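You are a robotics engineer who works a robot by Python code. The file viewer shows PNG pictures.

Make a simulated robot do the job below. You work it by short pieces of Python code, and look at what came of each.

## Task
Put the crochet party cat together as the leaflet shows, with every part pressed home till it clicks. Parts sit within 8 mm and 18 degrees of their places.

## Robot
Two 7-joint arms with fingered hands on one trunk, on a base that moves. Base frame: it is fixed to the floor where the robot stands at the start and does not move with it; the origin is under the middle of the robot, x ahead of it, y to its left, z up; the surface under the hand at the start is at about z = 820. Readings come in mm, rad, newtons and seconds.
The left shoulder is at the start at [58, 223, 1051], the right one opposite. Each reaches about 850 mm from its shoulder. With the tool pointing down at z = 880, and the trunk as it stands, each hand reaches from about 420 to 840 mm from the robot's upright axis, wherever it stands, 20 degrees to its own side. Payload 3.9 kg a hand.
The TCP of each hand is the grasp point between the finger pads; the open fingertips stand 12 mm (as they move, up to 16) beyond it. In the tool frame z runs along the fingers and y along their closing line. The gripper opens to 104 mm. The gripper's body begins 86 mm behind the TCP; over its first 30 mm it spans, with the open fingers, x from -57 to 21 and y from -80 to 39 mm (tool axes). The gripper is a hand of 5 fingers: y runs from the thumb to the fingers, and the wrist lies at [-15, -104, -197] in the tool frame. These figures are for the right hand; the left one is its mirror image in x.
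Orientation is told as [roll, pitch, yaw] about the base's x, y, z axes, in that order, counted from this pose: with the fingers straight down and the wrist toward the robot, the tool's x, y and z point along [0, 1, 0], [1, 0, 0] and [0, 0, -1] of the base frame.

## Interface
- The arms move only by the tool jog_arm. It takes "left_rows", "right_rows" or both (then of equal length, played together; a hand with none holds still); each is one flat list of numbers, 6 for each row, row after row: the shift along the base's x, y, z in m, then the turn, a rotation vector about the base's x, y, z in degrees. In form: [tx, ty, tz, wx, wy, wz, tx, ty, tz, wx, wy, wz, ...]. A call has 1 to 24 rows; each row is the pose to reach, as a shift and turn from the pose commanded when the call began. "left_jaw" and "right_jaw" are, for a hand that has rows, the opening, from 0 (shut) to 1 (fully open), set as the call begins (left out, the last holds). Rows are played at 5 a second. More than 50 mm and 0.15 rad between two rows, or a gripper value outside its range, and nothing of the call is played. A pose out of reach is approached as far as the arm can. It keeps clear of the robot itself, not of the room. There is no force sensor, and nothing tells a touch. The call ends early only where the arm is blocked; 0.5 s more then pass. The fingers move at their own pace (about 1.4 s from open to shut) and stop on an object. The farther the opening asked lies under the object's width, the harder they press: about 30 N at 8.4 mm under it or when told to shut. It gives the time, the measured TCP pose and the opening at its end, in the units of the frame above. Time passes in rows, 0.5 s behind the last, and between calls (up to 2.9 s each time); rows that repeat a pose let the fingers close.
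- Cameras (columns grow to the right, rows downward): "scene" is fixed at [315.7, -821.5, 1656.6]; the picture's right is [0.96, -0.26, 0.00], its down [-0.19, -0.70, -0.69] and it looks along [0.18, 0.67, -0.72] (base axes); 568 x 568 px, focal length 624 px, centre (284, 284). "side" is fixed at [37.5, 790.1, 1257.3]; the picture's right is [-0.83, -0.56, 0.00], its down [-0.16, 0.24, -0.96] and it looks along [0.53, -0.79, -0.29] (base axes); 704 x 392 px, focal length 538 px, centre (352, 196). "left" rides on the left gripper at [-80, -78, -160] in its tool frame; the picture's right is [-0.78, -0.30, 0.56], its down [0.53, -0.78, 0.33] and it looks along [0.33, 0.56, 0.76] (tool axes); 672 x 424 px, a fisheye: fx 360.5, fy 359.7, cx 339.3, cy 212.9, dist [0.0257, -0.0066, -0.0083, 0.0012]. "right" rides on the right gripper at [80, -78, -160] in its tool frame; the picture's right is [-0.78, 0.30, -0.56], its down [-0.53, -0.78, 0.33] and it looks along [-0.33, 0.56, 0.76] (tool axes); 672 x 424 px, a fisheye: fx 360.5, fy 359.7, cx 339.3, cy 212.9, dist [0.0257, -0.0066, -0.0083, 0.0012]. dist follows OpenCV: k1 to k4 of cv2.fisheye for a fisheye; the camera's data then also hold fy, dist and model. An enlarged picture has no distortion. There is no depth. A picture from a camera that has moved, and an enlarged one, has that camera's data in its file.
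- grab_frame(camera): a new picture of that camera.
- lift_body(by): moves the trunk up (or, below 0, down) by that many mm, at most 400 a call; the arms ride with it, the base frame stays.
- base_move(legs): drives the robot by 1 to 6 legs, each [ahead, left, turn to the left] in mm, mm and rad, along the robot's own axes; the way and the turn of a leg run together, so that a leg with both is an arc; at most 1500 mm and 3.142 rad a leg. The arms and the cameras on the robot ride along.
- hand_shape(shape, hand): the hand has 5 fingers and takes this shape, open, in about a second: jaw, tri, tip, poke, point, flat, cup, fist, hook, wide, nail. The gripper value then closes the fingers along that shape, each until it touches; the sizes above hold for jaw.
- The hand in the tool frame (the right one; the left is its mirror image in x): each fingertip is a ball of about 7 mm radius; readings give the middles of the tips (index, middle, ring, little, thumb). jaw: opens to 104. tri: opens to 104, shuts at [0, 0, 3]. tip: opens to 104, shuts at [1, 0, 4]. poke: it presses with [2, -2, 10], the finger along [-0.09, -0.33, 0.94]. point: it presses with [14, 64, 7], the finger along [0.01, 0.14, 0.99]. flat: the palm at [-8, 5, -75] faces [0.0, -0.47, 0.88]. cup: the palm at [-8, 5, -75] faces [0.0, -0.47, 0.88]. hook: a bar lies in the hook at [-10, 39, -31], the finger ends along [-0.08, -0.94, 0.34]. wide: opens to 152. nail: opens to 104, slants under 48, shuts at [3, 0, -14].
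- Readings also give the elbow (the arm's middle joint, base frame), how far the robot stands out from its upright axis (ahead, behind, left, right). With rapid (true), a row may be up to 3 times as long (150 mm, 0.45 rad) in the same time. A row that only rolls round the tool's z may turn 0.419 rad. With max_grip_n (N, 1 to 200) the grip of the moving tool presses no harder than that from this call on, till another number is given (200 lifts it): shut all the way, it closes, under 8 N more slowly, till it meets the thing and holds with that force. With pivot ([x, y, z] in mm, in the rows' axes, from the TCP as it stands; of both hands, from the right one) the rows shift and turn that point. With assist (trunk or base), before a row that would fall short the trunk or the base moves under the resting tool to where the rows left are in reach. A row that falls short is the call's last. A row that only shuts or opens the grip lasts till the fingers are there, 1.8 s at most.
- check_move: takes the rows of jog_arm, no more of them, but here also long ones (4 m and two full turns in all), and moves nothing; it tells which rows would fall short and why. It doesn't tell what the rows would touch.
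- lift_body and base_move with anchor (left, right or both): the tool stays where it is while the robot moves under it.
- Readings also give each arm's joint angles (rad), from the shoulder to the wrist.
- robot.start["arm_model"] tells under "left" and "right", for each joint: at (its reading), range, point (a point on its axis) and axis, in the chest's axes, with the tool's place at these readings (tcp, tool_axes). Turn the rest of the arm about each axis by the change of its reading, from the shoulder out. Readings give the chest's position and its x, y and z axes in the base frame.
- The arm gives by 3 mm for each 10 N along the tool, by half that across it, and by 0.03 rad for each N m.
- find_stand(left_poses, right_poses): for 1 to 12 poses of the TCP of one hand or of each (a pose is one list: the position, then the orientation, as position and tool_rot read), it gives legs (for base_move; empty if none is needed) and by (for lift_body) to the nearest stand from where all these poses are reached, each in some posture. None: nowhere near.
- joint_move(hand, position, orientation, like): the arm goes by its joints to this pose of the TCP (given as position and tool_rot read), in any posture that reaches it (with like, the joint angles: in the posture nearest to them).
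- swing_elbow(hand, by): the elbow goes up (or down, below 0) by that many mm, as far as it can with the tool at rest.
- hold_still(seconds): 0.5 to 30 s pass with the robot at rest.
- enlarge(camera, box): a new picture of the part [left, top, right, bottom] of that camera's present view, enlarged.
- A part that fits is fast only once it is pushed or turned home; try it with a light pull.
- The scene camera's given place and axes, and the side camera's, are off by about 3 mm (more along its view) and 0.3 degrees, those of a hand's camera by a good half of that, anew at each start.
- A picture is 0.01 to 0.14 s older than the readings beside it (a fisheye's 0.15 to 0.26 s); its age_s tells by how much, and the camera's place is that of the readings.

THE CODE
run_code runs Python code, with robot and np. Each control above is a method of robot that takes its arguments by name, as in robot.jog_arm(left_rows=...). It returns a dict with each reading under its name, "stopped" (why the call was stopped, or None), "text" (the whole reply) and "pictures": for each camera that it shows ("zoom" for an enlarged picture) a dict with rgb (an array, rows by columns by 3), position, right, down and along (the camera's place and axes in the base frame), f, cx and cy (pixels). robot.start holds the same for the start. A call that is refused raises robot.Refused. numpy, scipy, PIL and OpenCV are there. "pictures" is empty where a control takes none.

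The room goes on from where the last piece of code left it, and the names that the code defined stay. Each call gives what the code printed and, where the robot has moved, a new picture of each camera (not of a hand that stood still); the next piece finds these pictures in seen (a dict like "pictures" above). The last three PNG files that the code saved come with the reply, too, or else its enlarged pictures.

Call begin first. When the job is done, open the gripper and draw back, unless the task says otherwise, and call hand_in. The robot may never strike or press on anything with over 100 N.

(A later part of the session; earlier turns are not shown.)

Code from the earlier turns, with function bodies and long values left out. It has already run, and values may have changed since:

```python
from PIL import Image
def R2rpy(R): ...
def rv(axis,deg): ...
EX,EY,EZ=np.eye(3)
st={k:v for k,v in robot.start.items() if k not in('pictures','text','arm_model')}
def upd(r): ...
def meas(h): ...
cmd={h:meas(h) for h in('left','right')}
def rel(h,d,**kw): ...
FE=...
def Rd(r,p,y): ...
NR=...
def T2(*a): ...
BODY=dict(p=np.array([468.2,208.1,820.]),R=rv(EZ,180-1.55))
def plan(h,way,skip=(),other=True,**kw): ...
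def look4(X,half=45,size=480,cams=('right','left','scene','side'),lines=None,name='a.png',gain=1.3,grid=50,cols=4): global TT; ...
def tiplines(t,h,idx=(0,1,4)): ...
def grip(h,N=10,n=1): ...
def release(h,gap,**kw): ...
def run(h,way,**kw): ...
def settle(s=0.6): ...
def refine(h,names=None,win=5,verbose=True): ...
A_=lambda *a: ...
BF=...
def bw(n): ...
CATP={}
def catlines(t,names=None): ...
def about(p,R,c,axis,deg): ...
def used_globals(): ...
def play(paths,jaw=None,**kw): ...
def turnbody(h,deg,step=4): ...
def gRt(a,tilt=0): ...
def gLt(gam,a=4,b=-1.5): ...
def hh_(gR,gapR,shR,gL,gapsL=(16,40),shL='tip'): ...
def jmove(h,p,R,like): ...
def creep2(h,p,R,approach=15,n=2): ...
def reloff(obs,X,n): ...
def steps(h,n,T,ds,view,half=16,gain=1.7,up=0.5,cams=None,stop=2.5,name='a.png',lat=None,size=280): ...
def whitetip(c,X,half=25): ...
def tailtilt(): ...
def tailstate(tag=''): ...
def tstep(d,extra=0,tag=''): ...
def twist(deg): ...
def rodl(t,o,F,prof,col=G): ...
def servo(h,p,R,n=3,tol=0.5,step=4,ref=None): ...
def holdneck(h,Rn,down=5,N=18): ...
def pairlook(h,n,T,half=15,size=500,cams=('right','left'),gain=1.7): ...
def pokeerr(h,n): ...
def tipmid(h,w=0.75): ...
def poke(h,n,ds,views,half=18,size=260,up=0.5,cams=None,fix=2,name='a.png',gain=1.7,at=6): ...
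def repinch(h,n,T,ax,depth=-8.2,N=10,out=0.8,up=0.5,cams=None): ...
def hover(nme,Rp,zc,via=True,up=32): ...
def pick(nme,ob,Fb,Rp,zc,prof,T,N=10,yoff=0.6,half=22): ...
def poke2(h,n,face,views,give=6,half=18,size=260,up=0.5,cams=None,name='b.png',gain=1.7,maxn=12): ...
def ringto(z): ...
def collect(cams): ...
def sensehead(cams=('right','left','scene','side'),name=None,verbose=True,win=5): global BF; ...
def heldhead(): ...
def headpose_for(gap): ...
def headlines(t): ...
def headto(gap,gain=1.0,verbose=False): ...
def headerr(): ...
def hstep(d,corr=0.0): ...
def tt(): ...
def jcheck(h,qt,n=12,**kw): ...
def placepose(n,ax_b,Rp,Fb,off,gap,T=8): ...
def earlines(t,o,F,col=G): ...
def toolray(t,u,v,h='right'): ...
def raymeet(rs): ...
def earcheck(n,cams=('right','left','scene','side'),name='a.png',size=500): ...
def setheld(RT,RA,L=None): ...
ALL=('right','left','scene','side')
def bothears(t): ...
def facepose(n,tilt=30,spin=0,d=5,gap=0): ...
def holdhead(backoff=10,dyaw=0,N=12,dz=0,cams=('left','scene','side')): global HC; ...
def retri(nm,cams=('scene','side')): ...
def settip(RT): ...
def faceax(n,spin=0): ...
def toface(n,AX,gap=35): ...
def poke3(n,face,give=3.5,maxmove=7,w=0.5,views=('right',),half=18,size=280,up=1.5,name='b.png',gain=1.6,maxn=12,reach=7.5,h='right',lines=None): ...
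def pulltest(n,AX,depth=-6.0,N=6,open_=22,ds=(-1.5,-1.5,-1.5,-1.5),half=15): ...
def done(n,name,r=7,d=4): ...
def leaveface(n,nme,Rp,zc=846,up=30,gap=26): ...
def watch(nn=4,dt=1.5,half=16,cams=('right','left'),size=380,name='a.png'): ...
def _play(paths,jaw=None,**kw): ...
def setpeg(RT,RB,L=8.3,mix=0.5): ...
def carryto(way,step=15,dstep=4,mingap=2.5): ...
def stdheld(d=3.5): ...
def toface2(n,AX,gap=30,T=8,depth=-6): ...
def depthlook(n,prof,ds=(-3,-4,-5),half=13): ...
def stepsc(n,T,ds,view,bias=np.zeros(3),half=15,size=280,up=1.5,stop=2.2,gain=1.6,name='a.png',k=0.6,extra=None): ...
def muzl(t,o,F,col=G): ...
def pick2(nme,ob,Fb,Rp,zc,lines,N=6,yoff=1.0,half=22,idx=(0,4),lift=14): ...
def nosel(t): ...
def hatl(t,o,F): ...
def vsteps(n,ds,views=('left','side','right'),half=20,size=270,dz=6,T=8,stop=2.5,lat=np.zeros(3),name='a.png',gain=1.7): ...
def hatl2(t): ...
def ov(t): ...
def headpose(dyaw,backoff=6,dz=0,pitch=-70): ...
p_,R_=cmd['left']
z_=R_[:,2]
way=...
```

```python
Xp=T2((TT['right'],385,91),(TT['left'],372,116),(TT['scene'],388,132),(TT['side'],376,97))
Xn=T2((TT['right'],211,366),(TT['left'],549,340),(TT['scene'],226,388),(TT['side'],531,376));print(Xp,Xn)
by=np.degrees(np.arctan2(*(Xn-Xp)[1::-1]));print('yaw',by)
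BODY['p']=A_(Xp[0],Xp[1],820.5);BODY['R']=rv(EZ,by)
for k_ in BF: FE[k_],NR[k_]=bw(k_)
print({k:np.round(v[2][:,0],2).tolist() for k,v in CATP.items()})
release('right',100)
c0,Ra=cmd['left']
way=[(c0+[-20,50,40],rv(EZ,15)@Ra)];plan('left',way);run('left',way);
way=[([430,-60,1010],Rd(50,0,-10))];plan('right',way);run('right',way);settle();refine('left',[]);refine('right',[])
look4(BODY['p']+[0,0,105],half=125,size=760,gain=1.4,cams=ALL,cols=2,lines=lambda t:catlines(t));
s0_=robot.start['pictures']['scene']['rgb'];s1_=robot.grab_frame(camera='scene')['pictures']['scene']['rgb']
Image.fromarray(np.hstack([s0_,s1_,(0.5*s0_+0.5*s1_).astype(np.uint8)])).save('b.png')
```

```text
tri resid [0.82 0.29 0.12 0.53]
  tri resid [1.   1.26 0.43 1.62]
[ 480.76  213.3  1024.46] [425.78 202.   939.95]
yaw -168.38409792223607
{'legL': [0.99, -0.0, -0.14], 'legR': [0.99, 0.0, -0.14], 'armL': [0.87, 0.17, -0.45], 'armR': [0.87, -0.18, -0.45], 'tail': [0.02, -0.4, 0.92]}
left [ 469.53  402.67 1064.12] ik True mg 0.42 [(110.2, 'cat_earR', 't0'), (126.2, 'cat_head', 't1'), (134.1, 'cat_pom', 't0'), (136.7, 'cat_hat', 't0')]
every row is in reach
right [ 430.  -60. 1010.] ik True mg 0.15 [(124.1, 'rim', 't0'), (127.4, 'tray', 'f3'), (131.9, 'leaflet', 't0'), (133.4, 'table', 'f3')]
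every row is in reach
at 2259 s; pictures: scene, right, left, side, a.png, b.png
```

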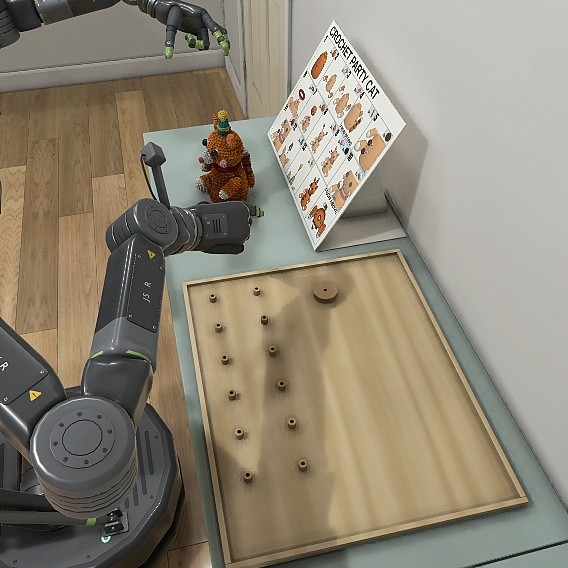

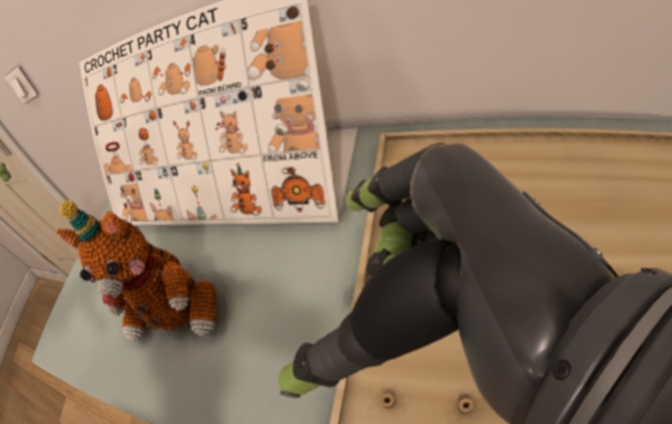

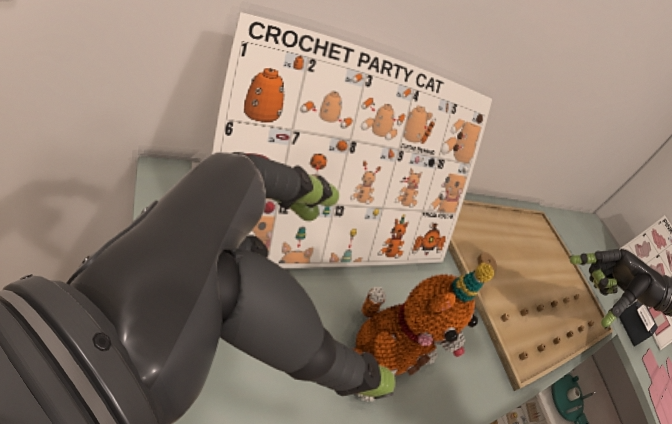

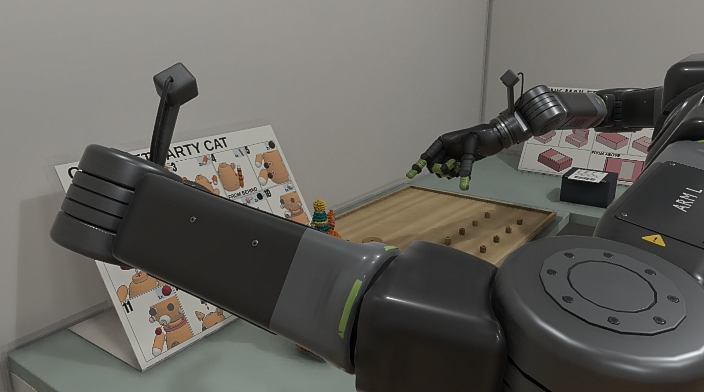

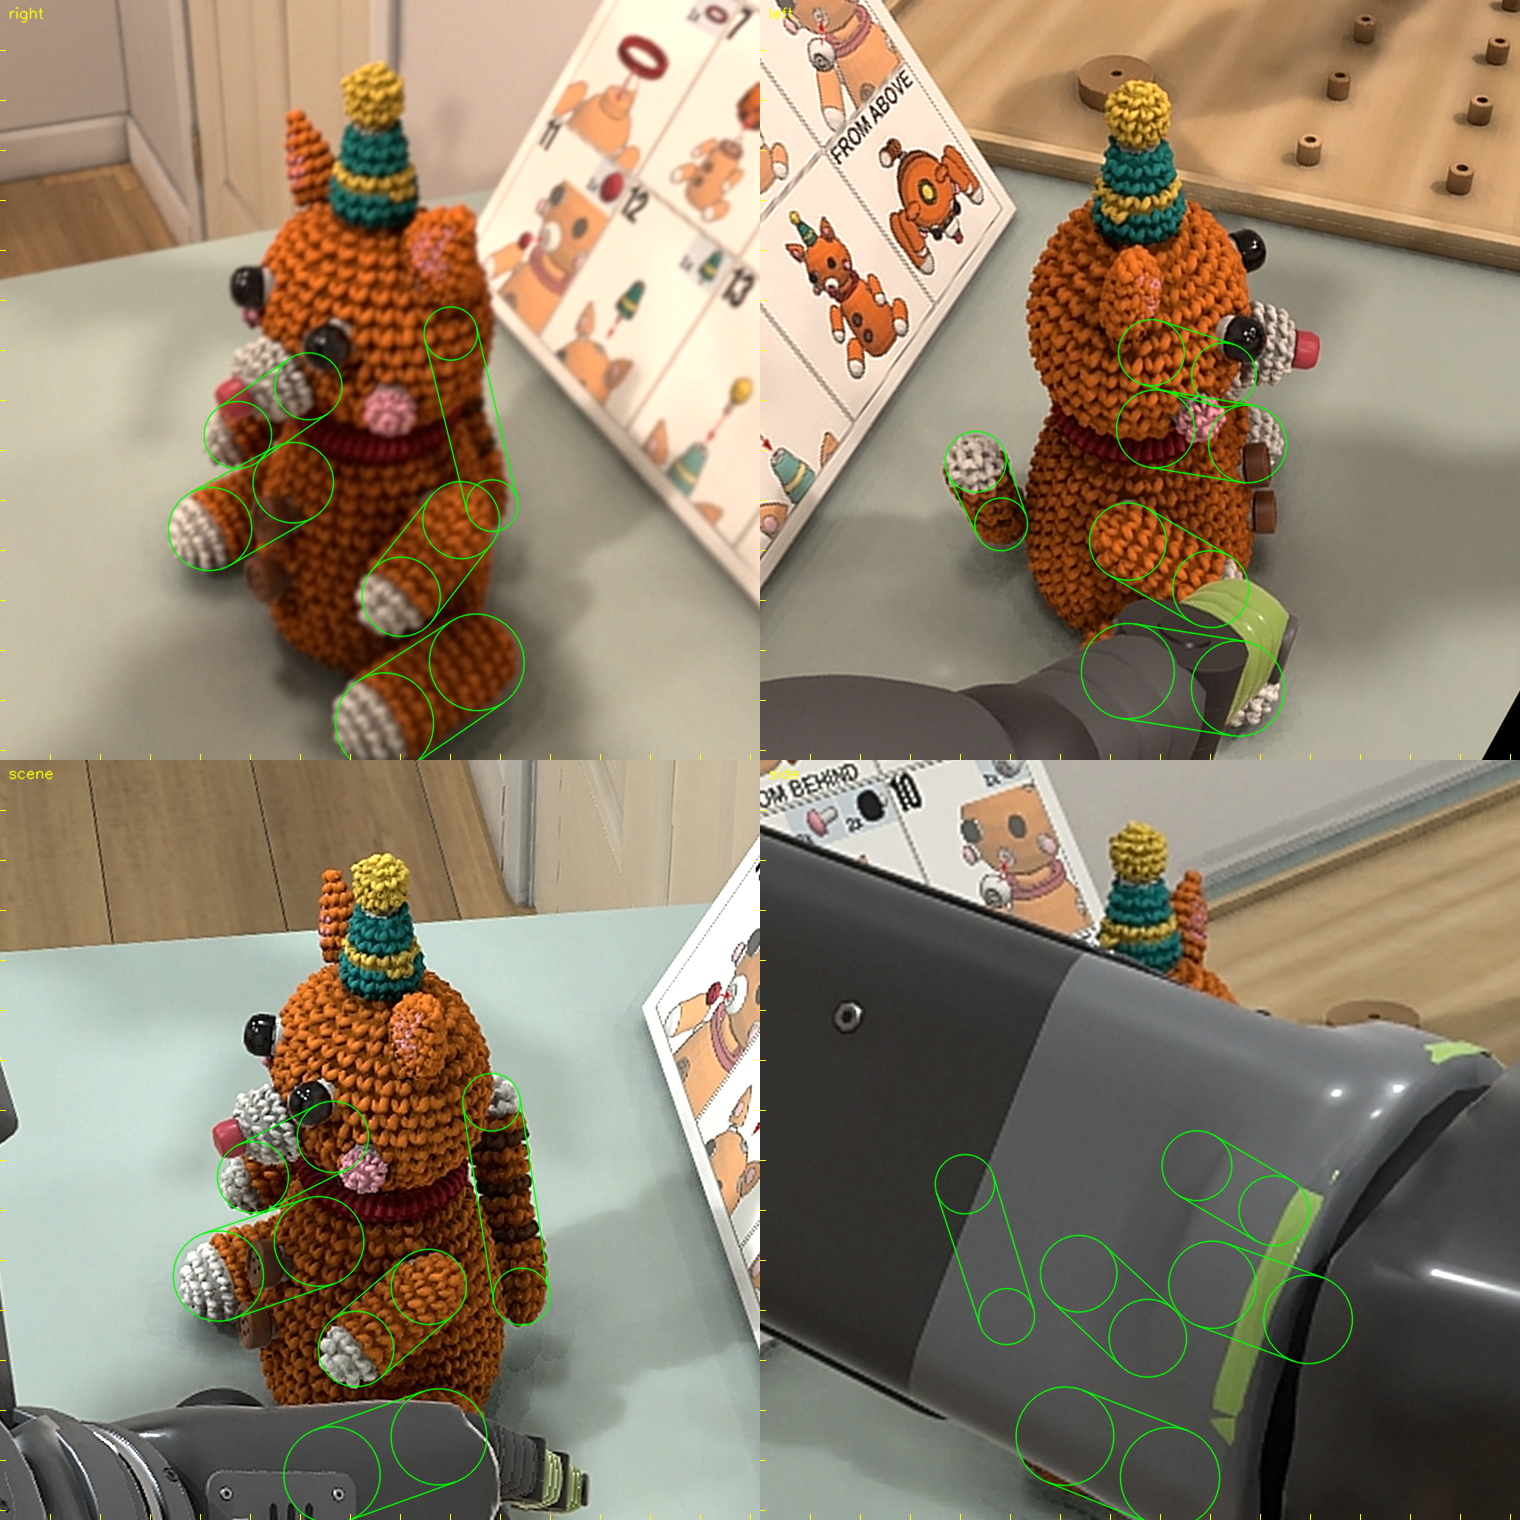

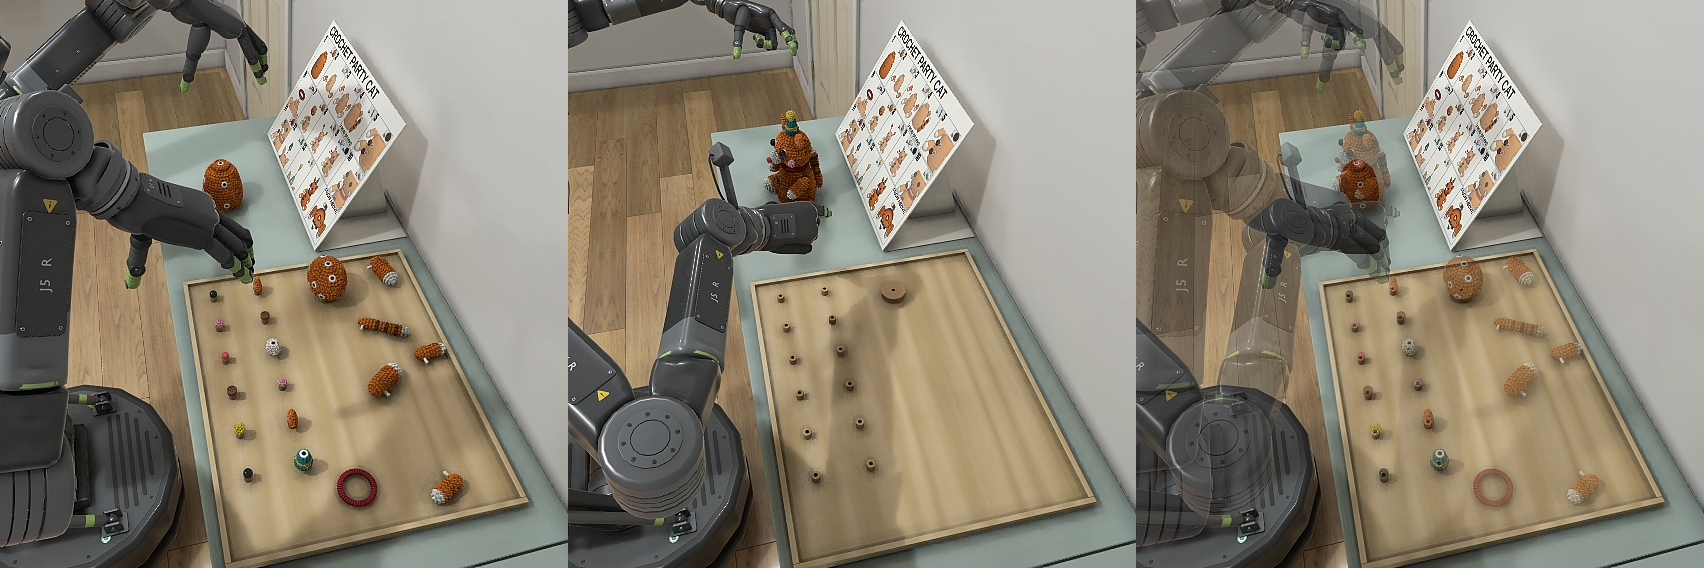

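```python
c0,Ra=cmd['left'];way=[(c0+[0,45,35],Ra)];plan('left',way);run('left',way)
way=[([500,-150,1000],Rd(45,0,5))];plan('right',way);run('right',way)
r_=robot.hold_still(seconds=5);upd(r_) if 'upd' in globals() else None
print(st['left_finger_gap'],st['right_finger_gap'],meas('left')[0],meas('right')[0])
refine('left',[]);refine('right',[])
look4(BODY['p']+[0,0,100],half=130,size=640,gain=1.4,cams=('right','left','scene'),cols=3,grid=0);
```

```text
left [ 469.53  447.67 1099.12] ik True mg 0.45 [(169.0, 'cat_earR', 't0'), (189.7, 'cat_head', 't1'), (190.5, 'leaflet', 't1'), (193.2, 'cat_pom', 't0')]
every row is in reach
right [ 500. -150. 1000.] ik True mg 0.22 [(161.5, 'rim', 't4'), (164.1, 'tray', 't4'), (170.1, 'table', 't4'), (190.4, 'leaflet', 't0')]
every row is in reach
96.3 97.0 [ 468.3  448.4 1097.8] [ 501.1 -150.1  999.1]
at 2267 s; pictures: scene, right, left, side, a.png
```

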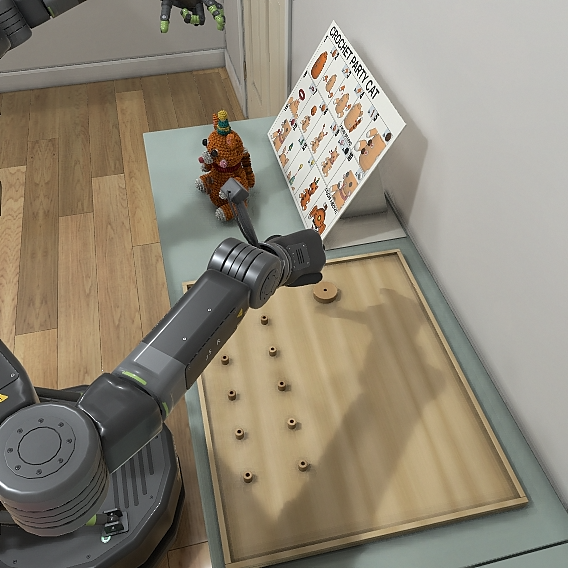

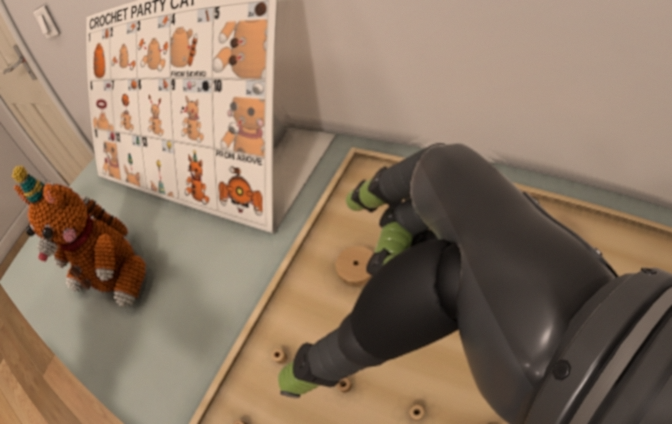

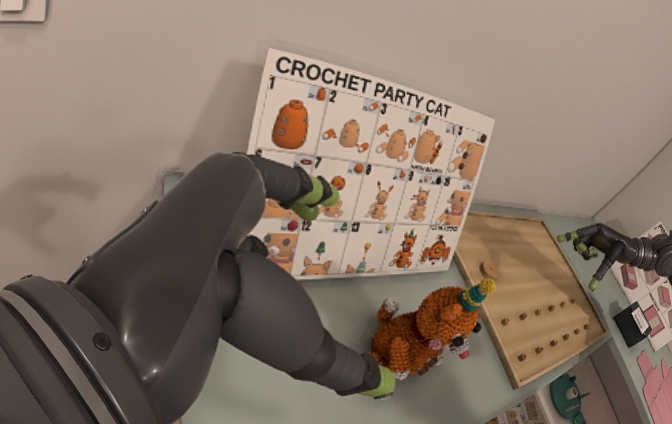

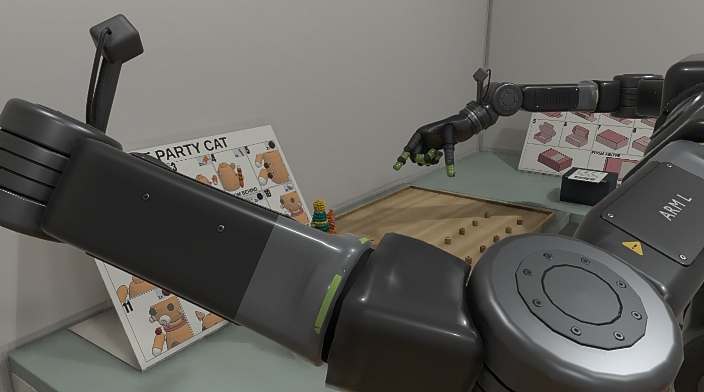

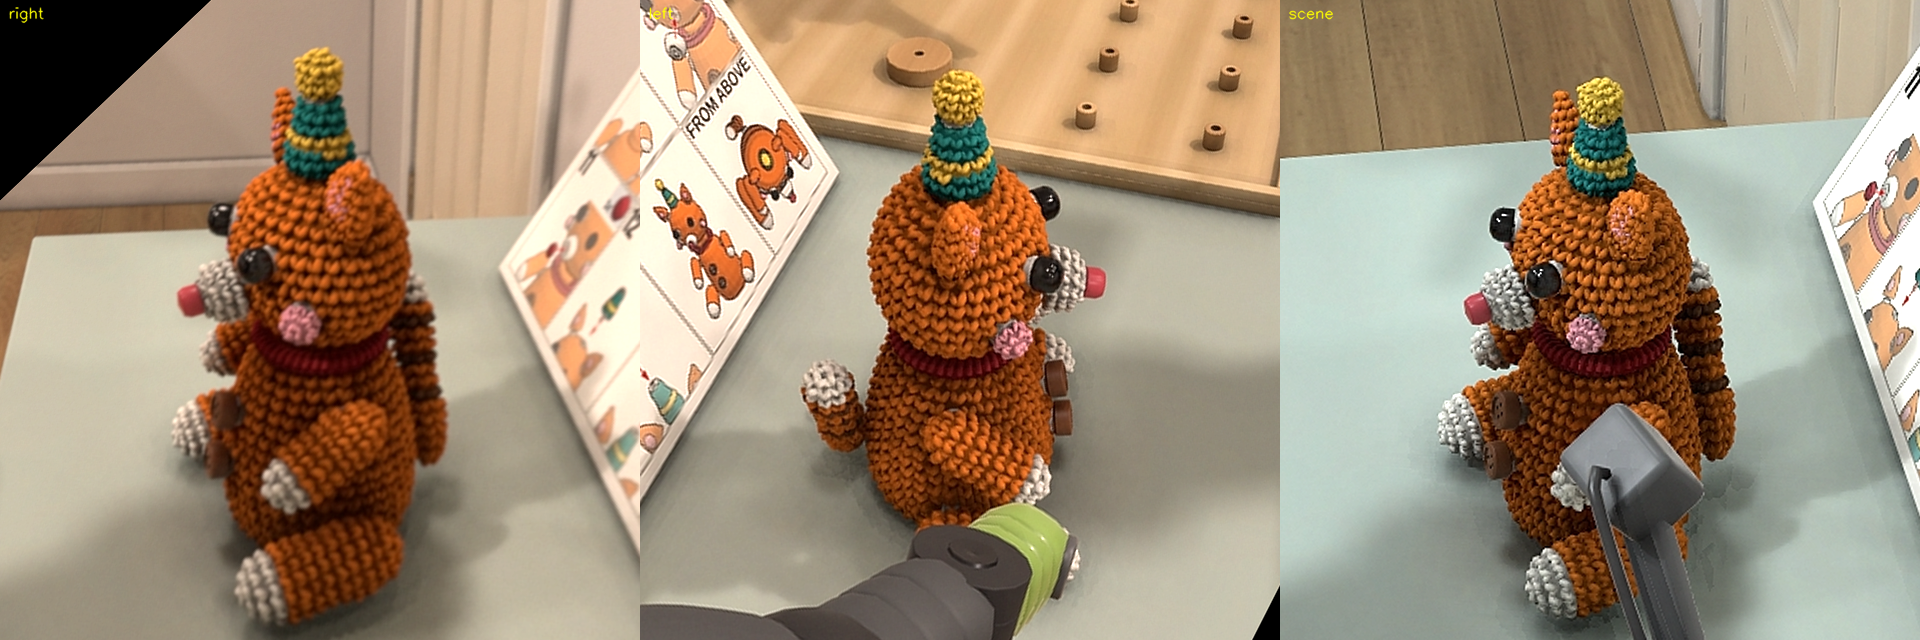

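Request:
hand_in()

```text
Handed in.
```

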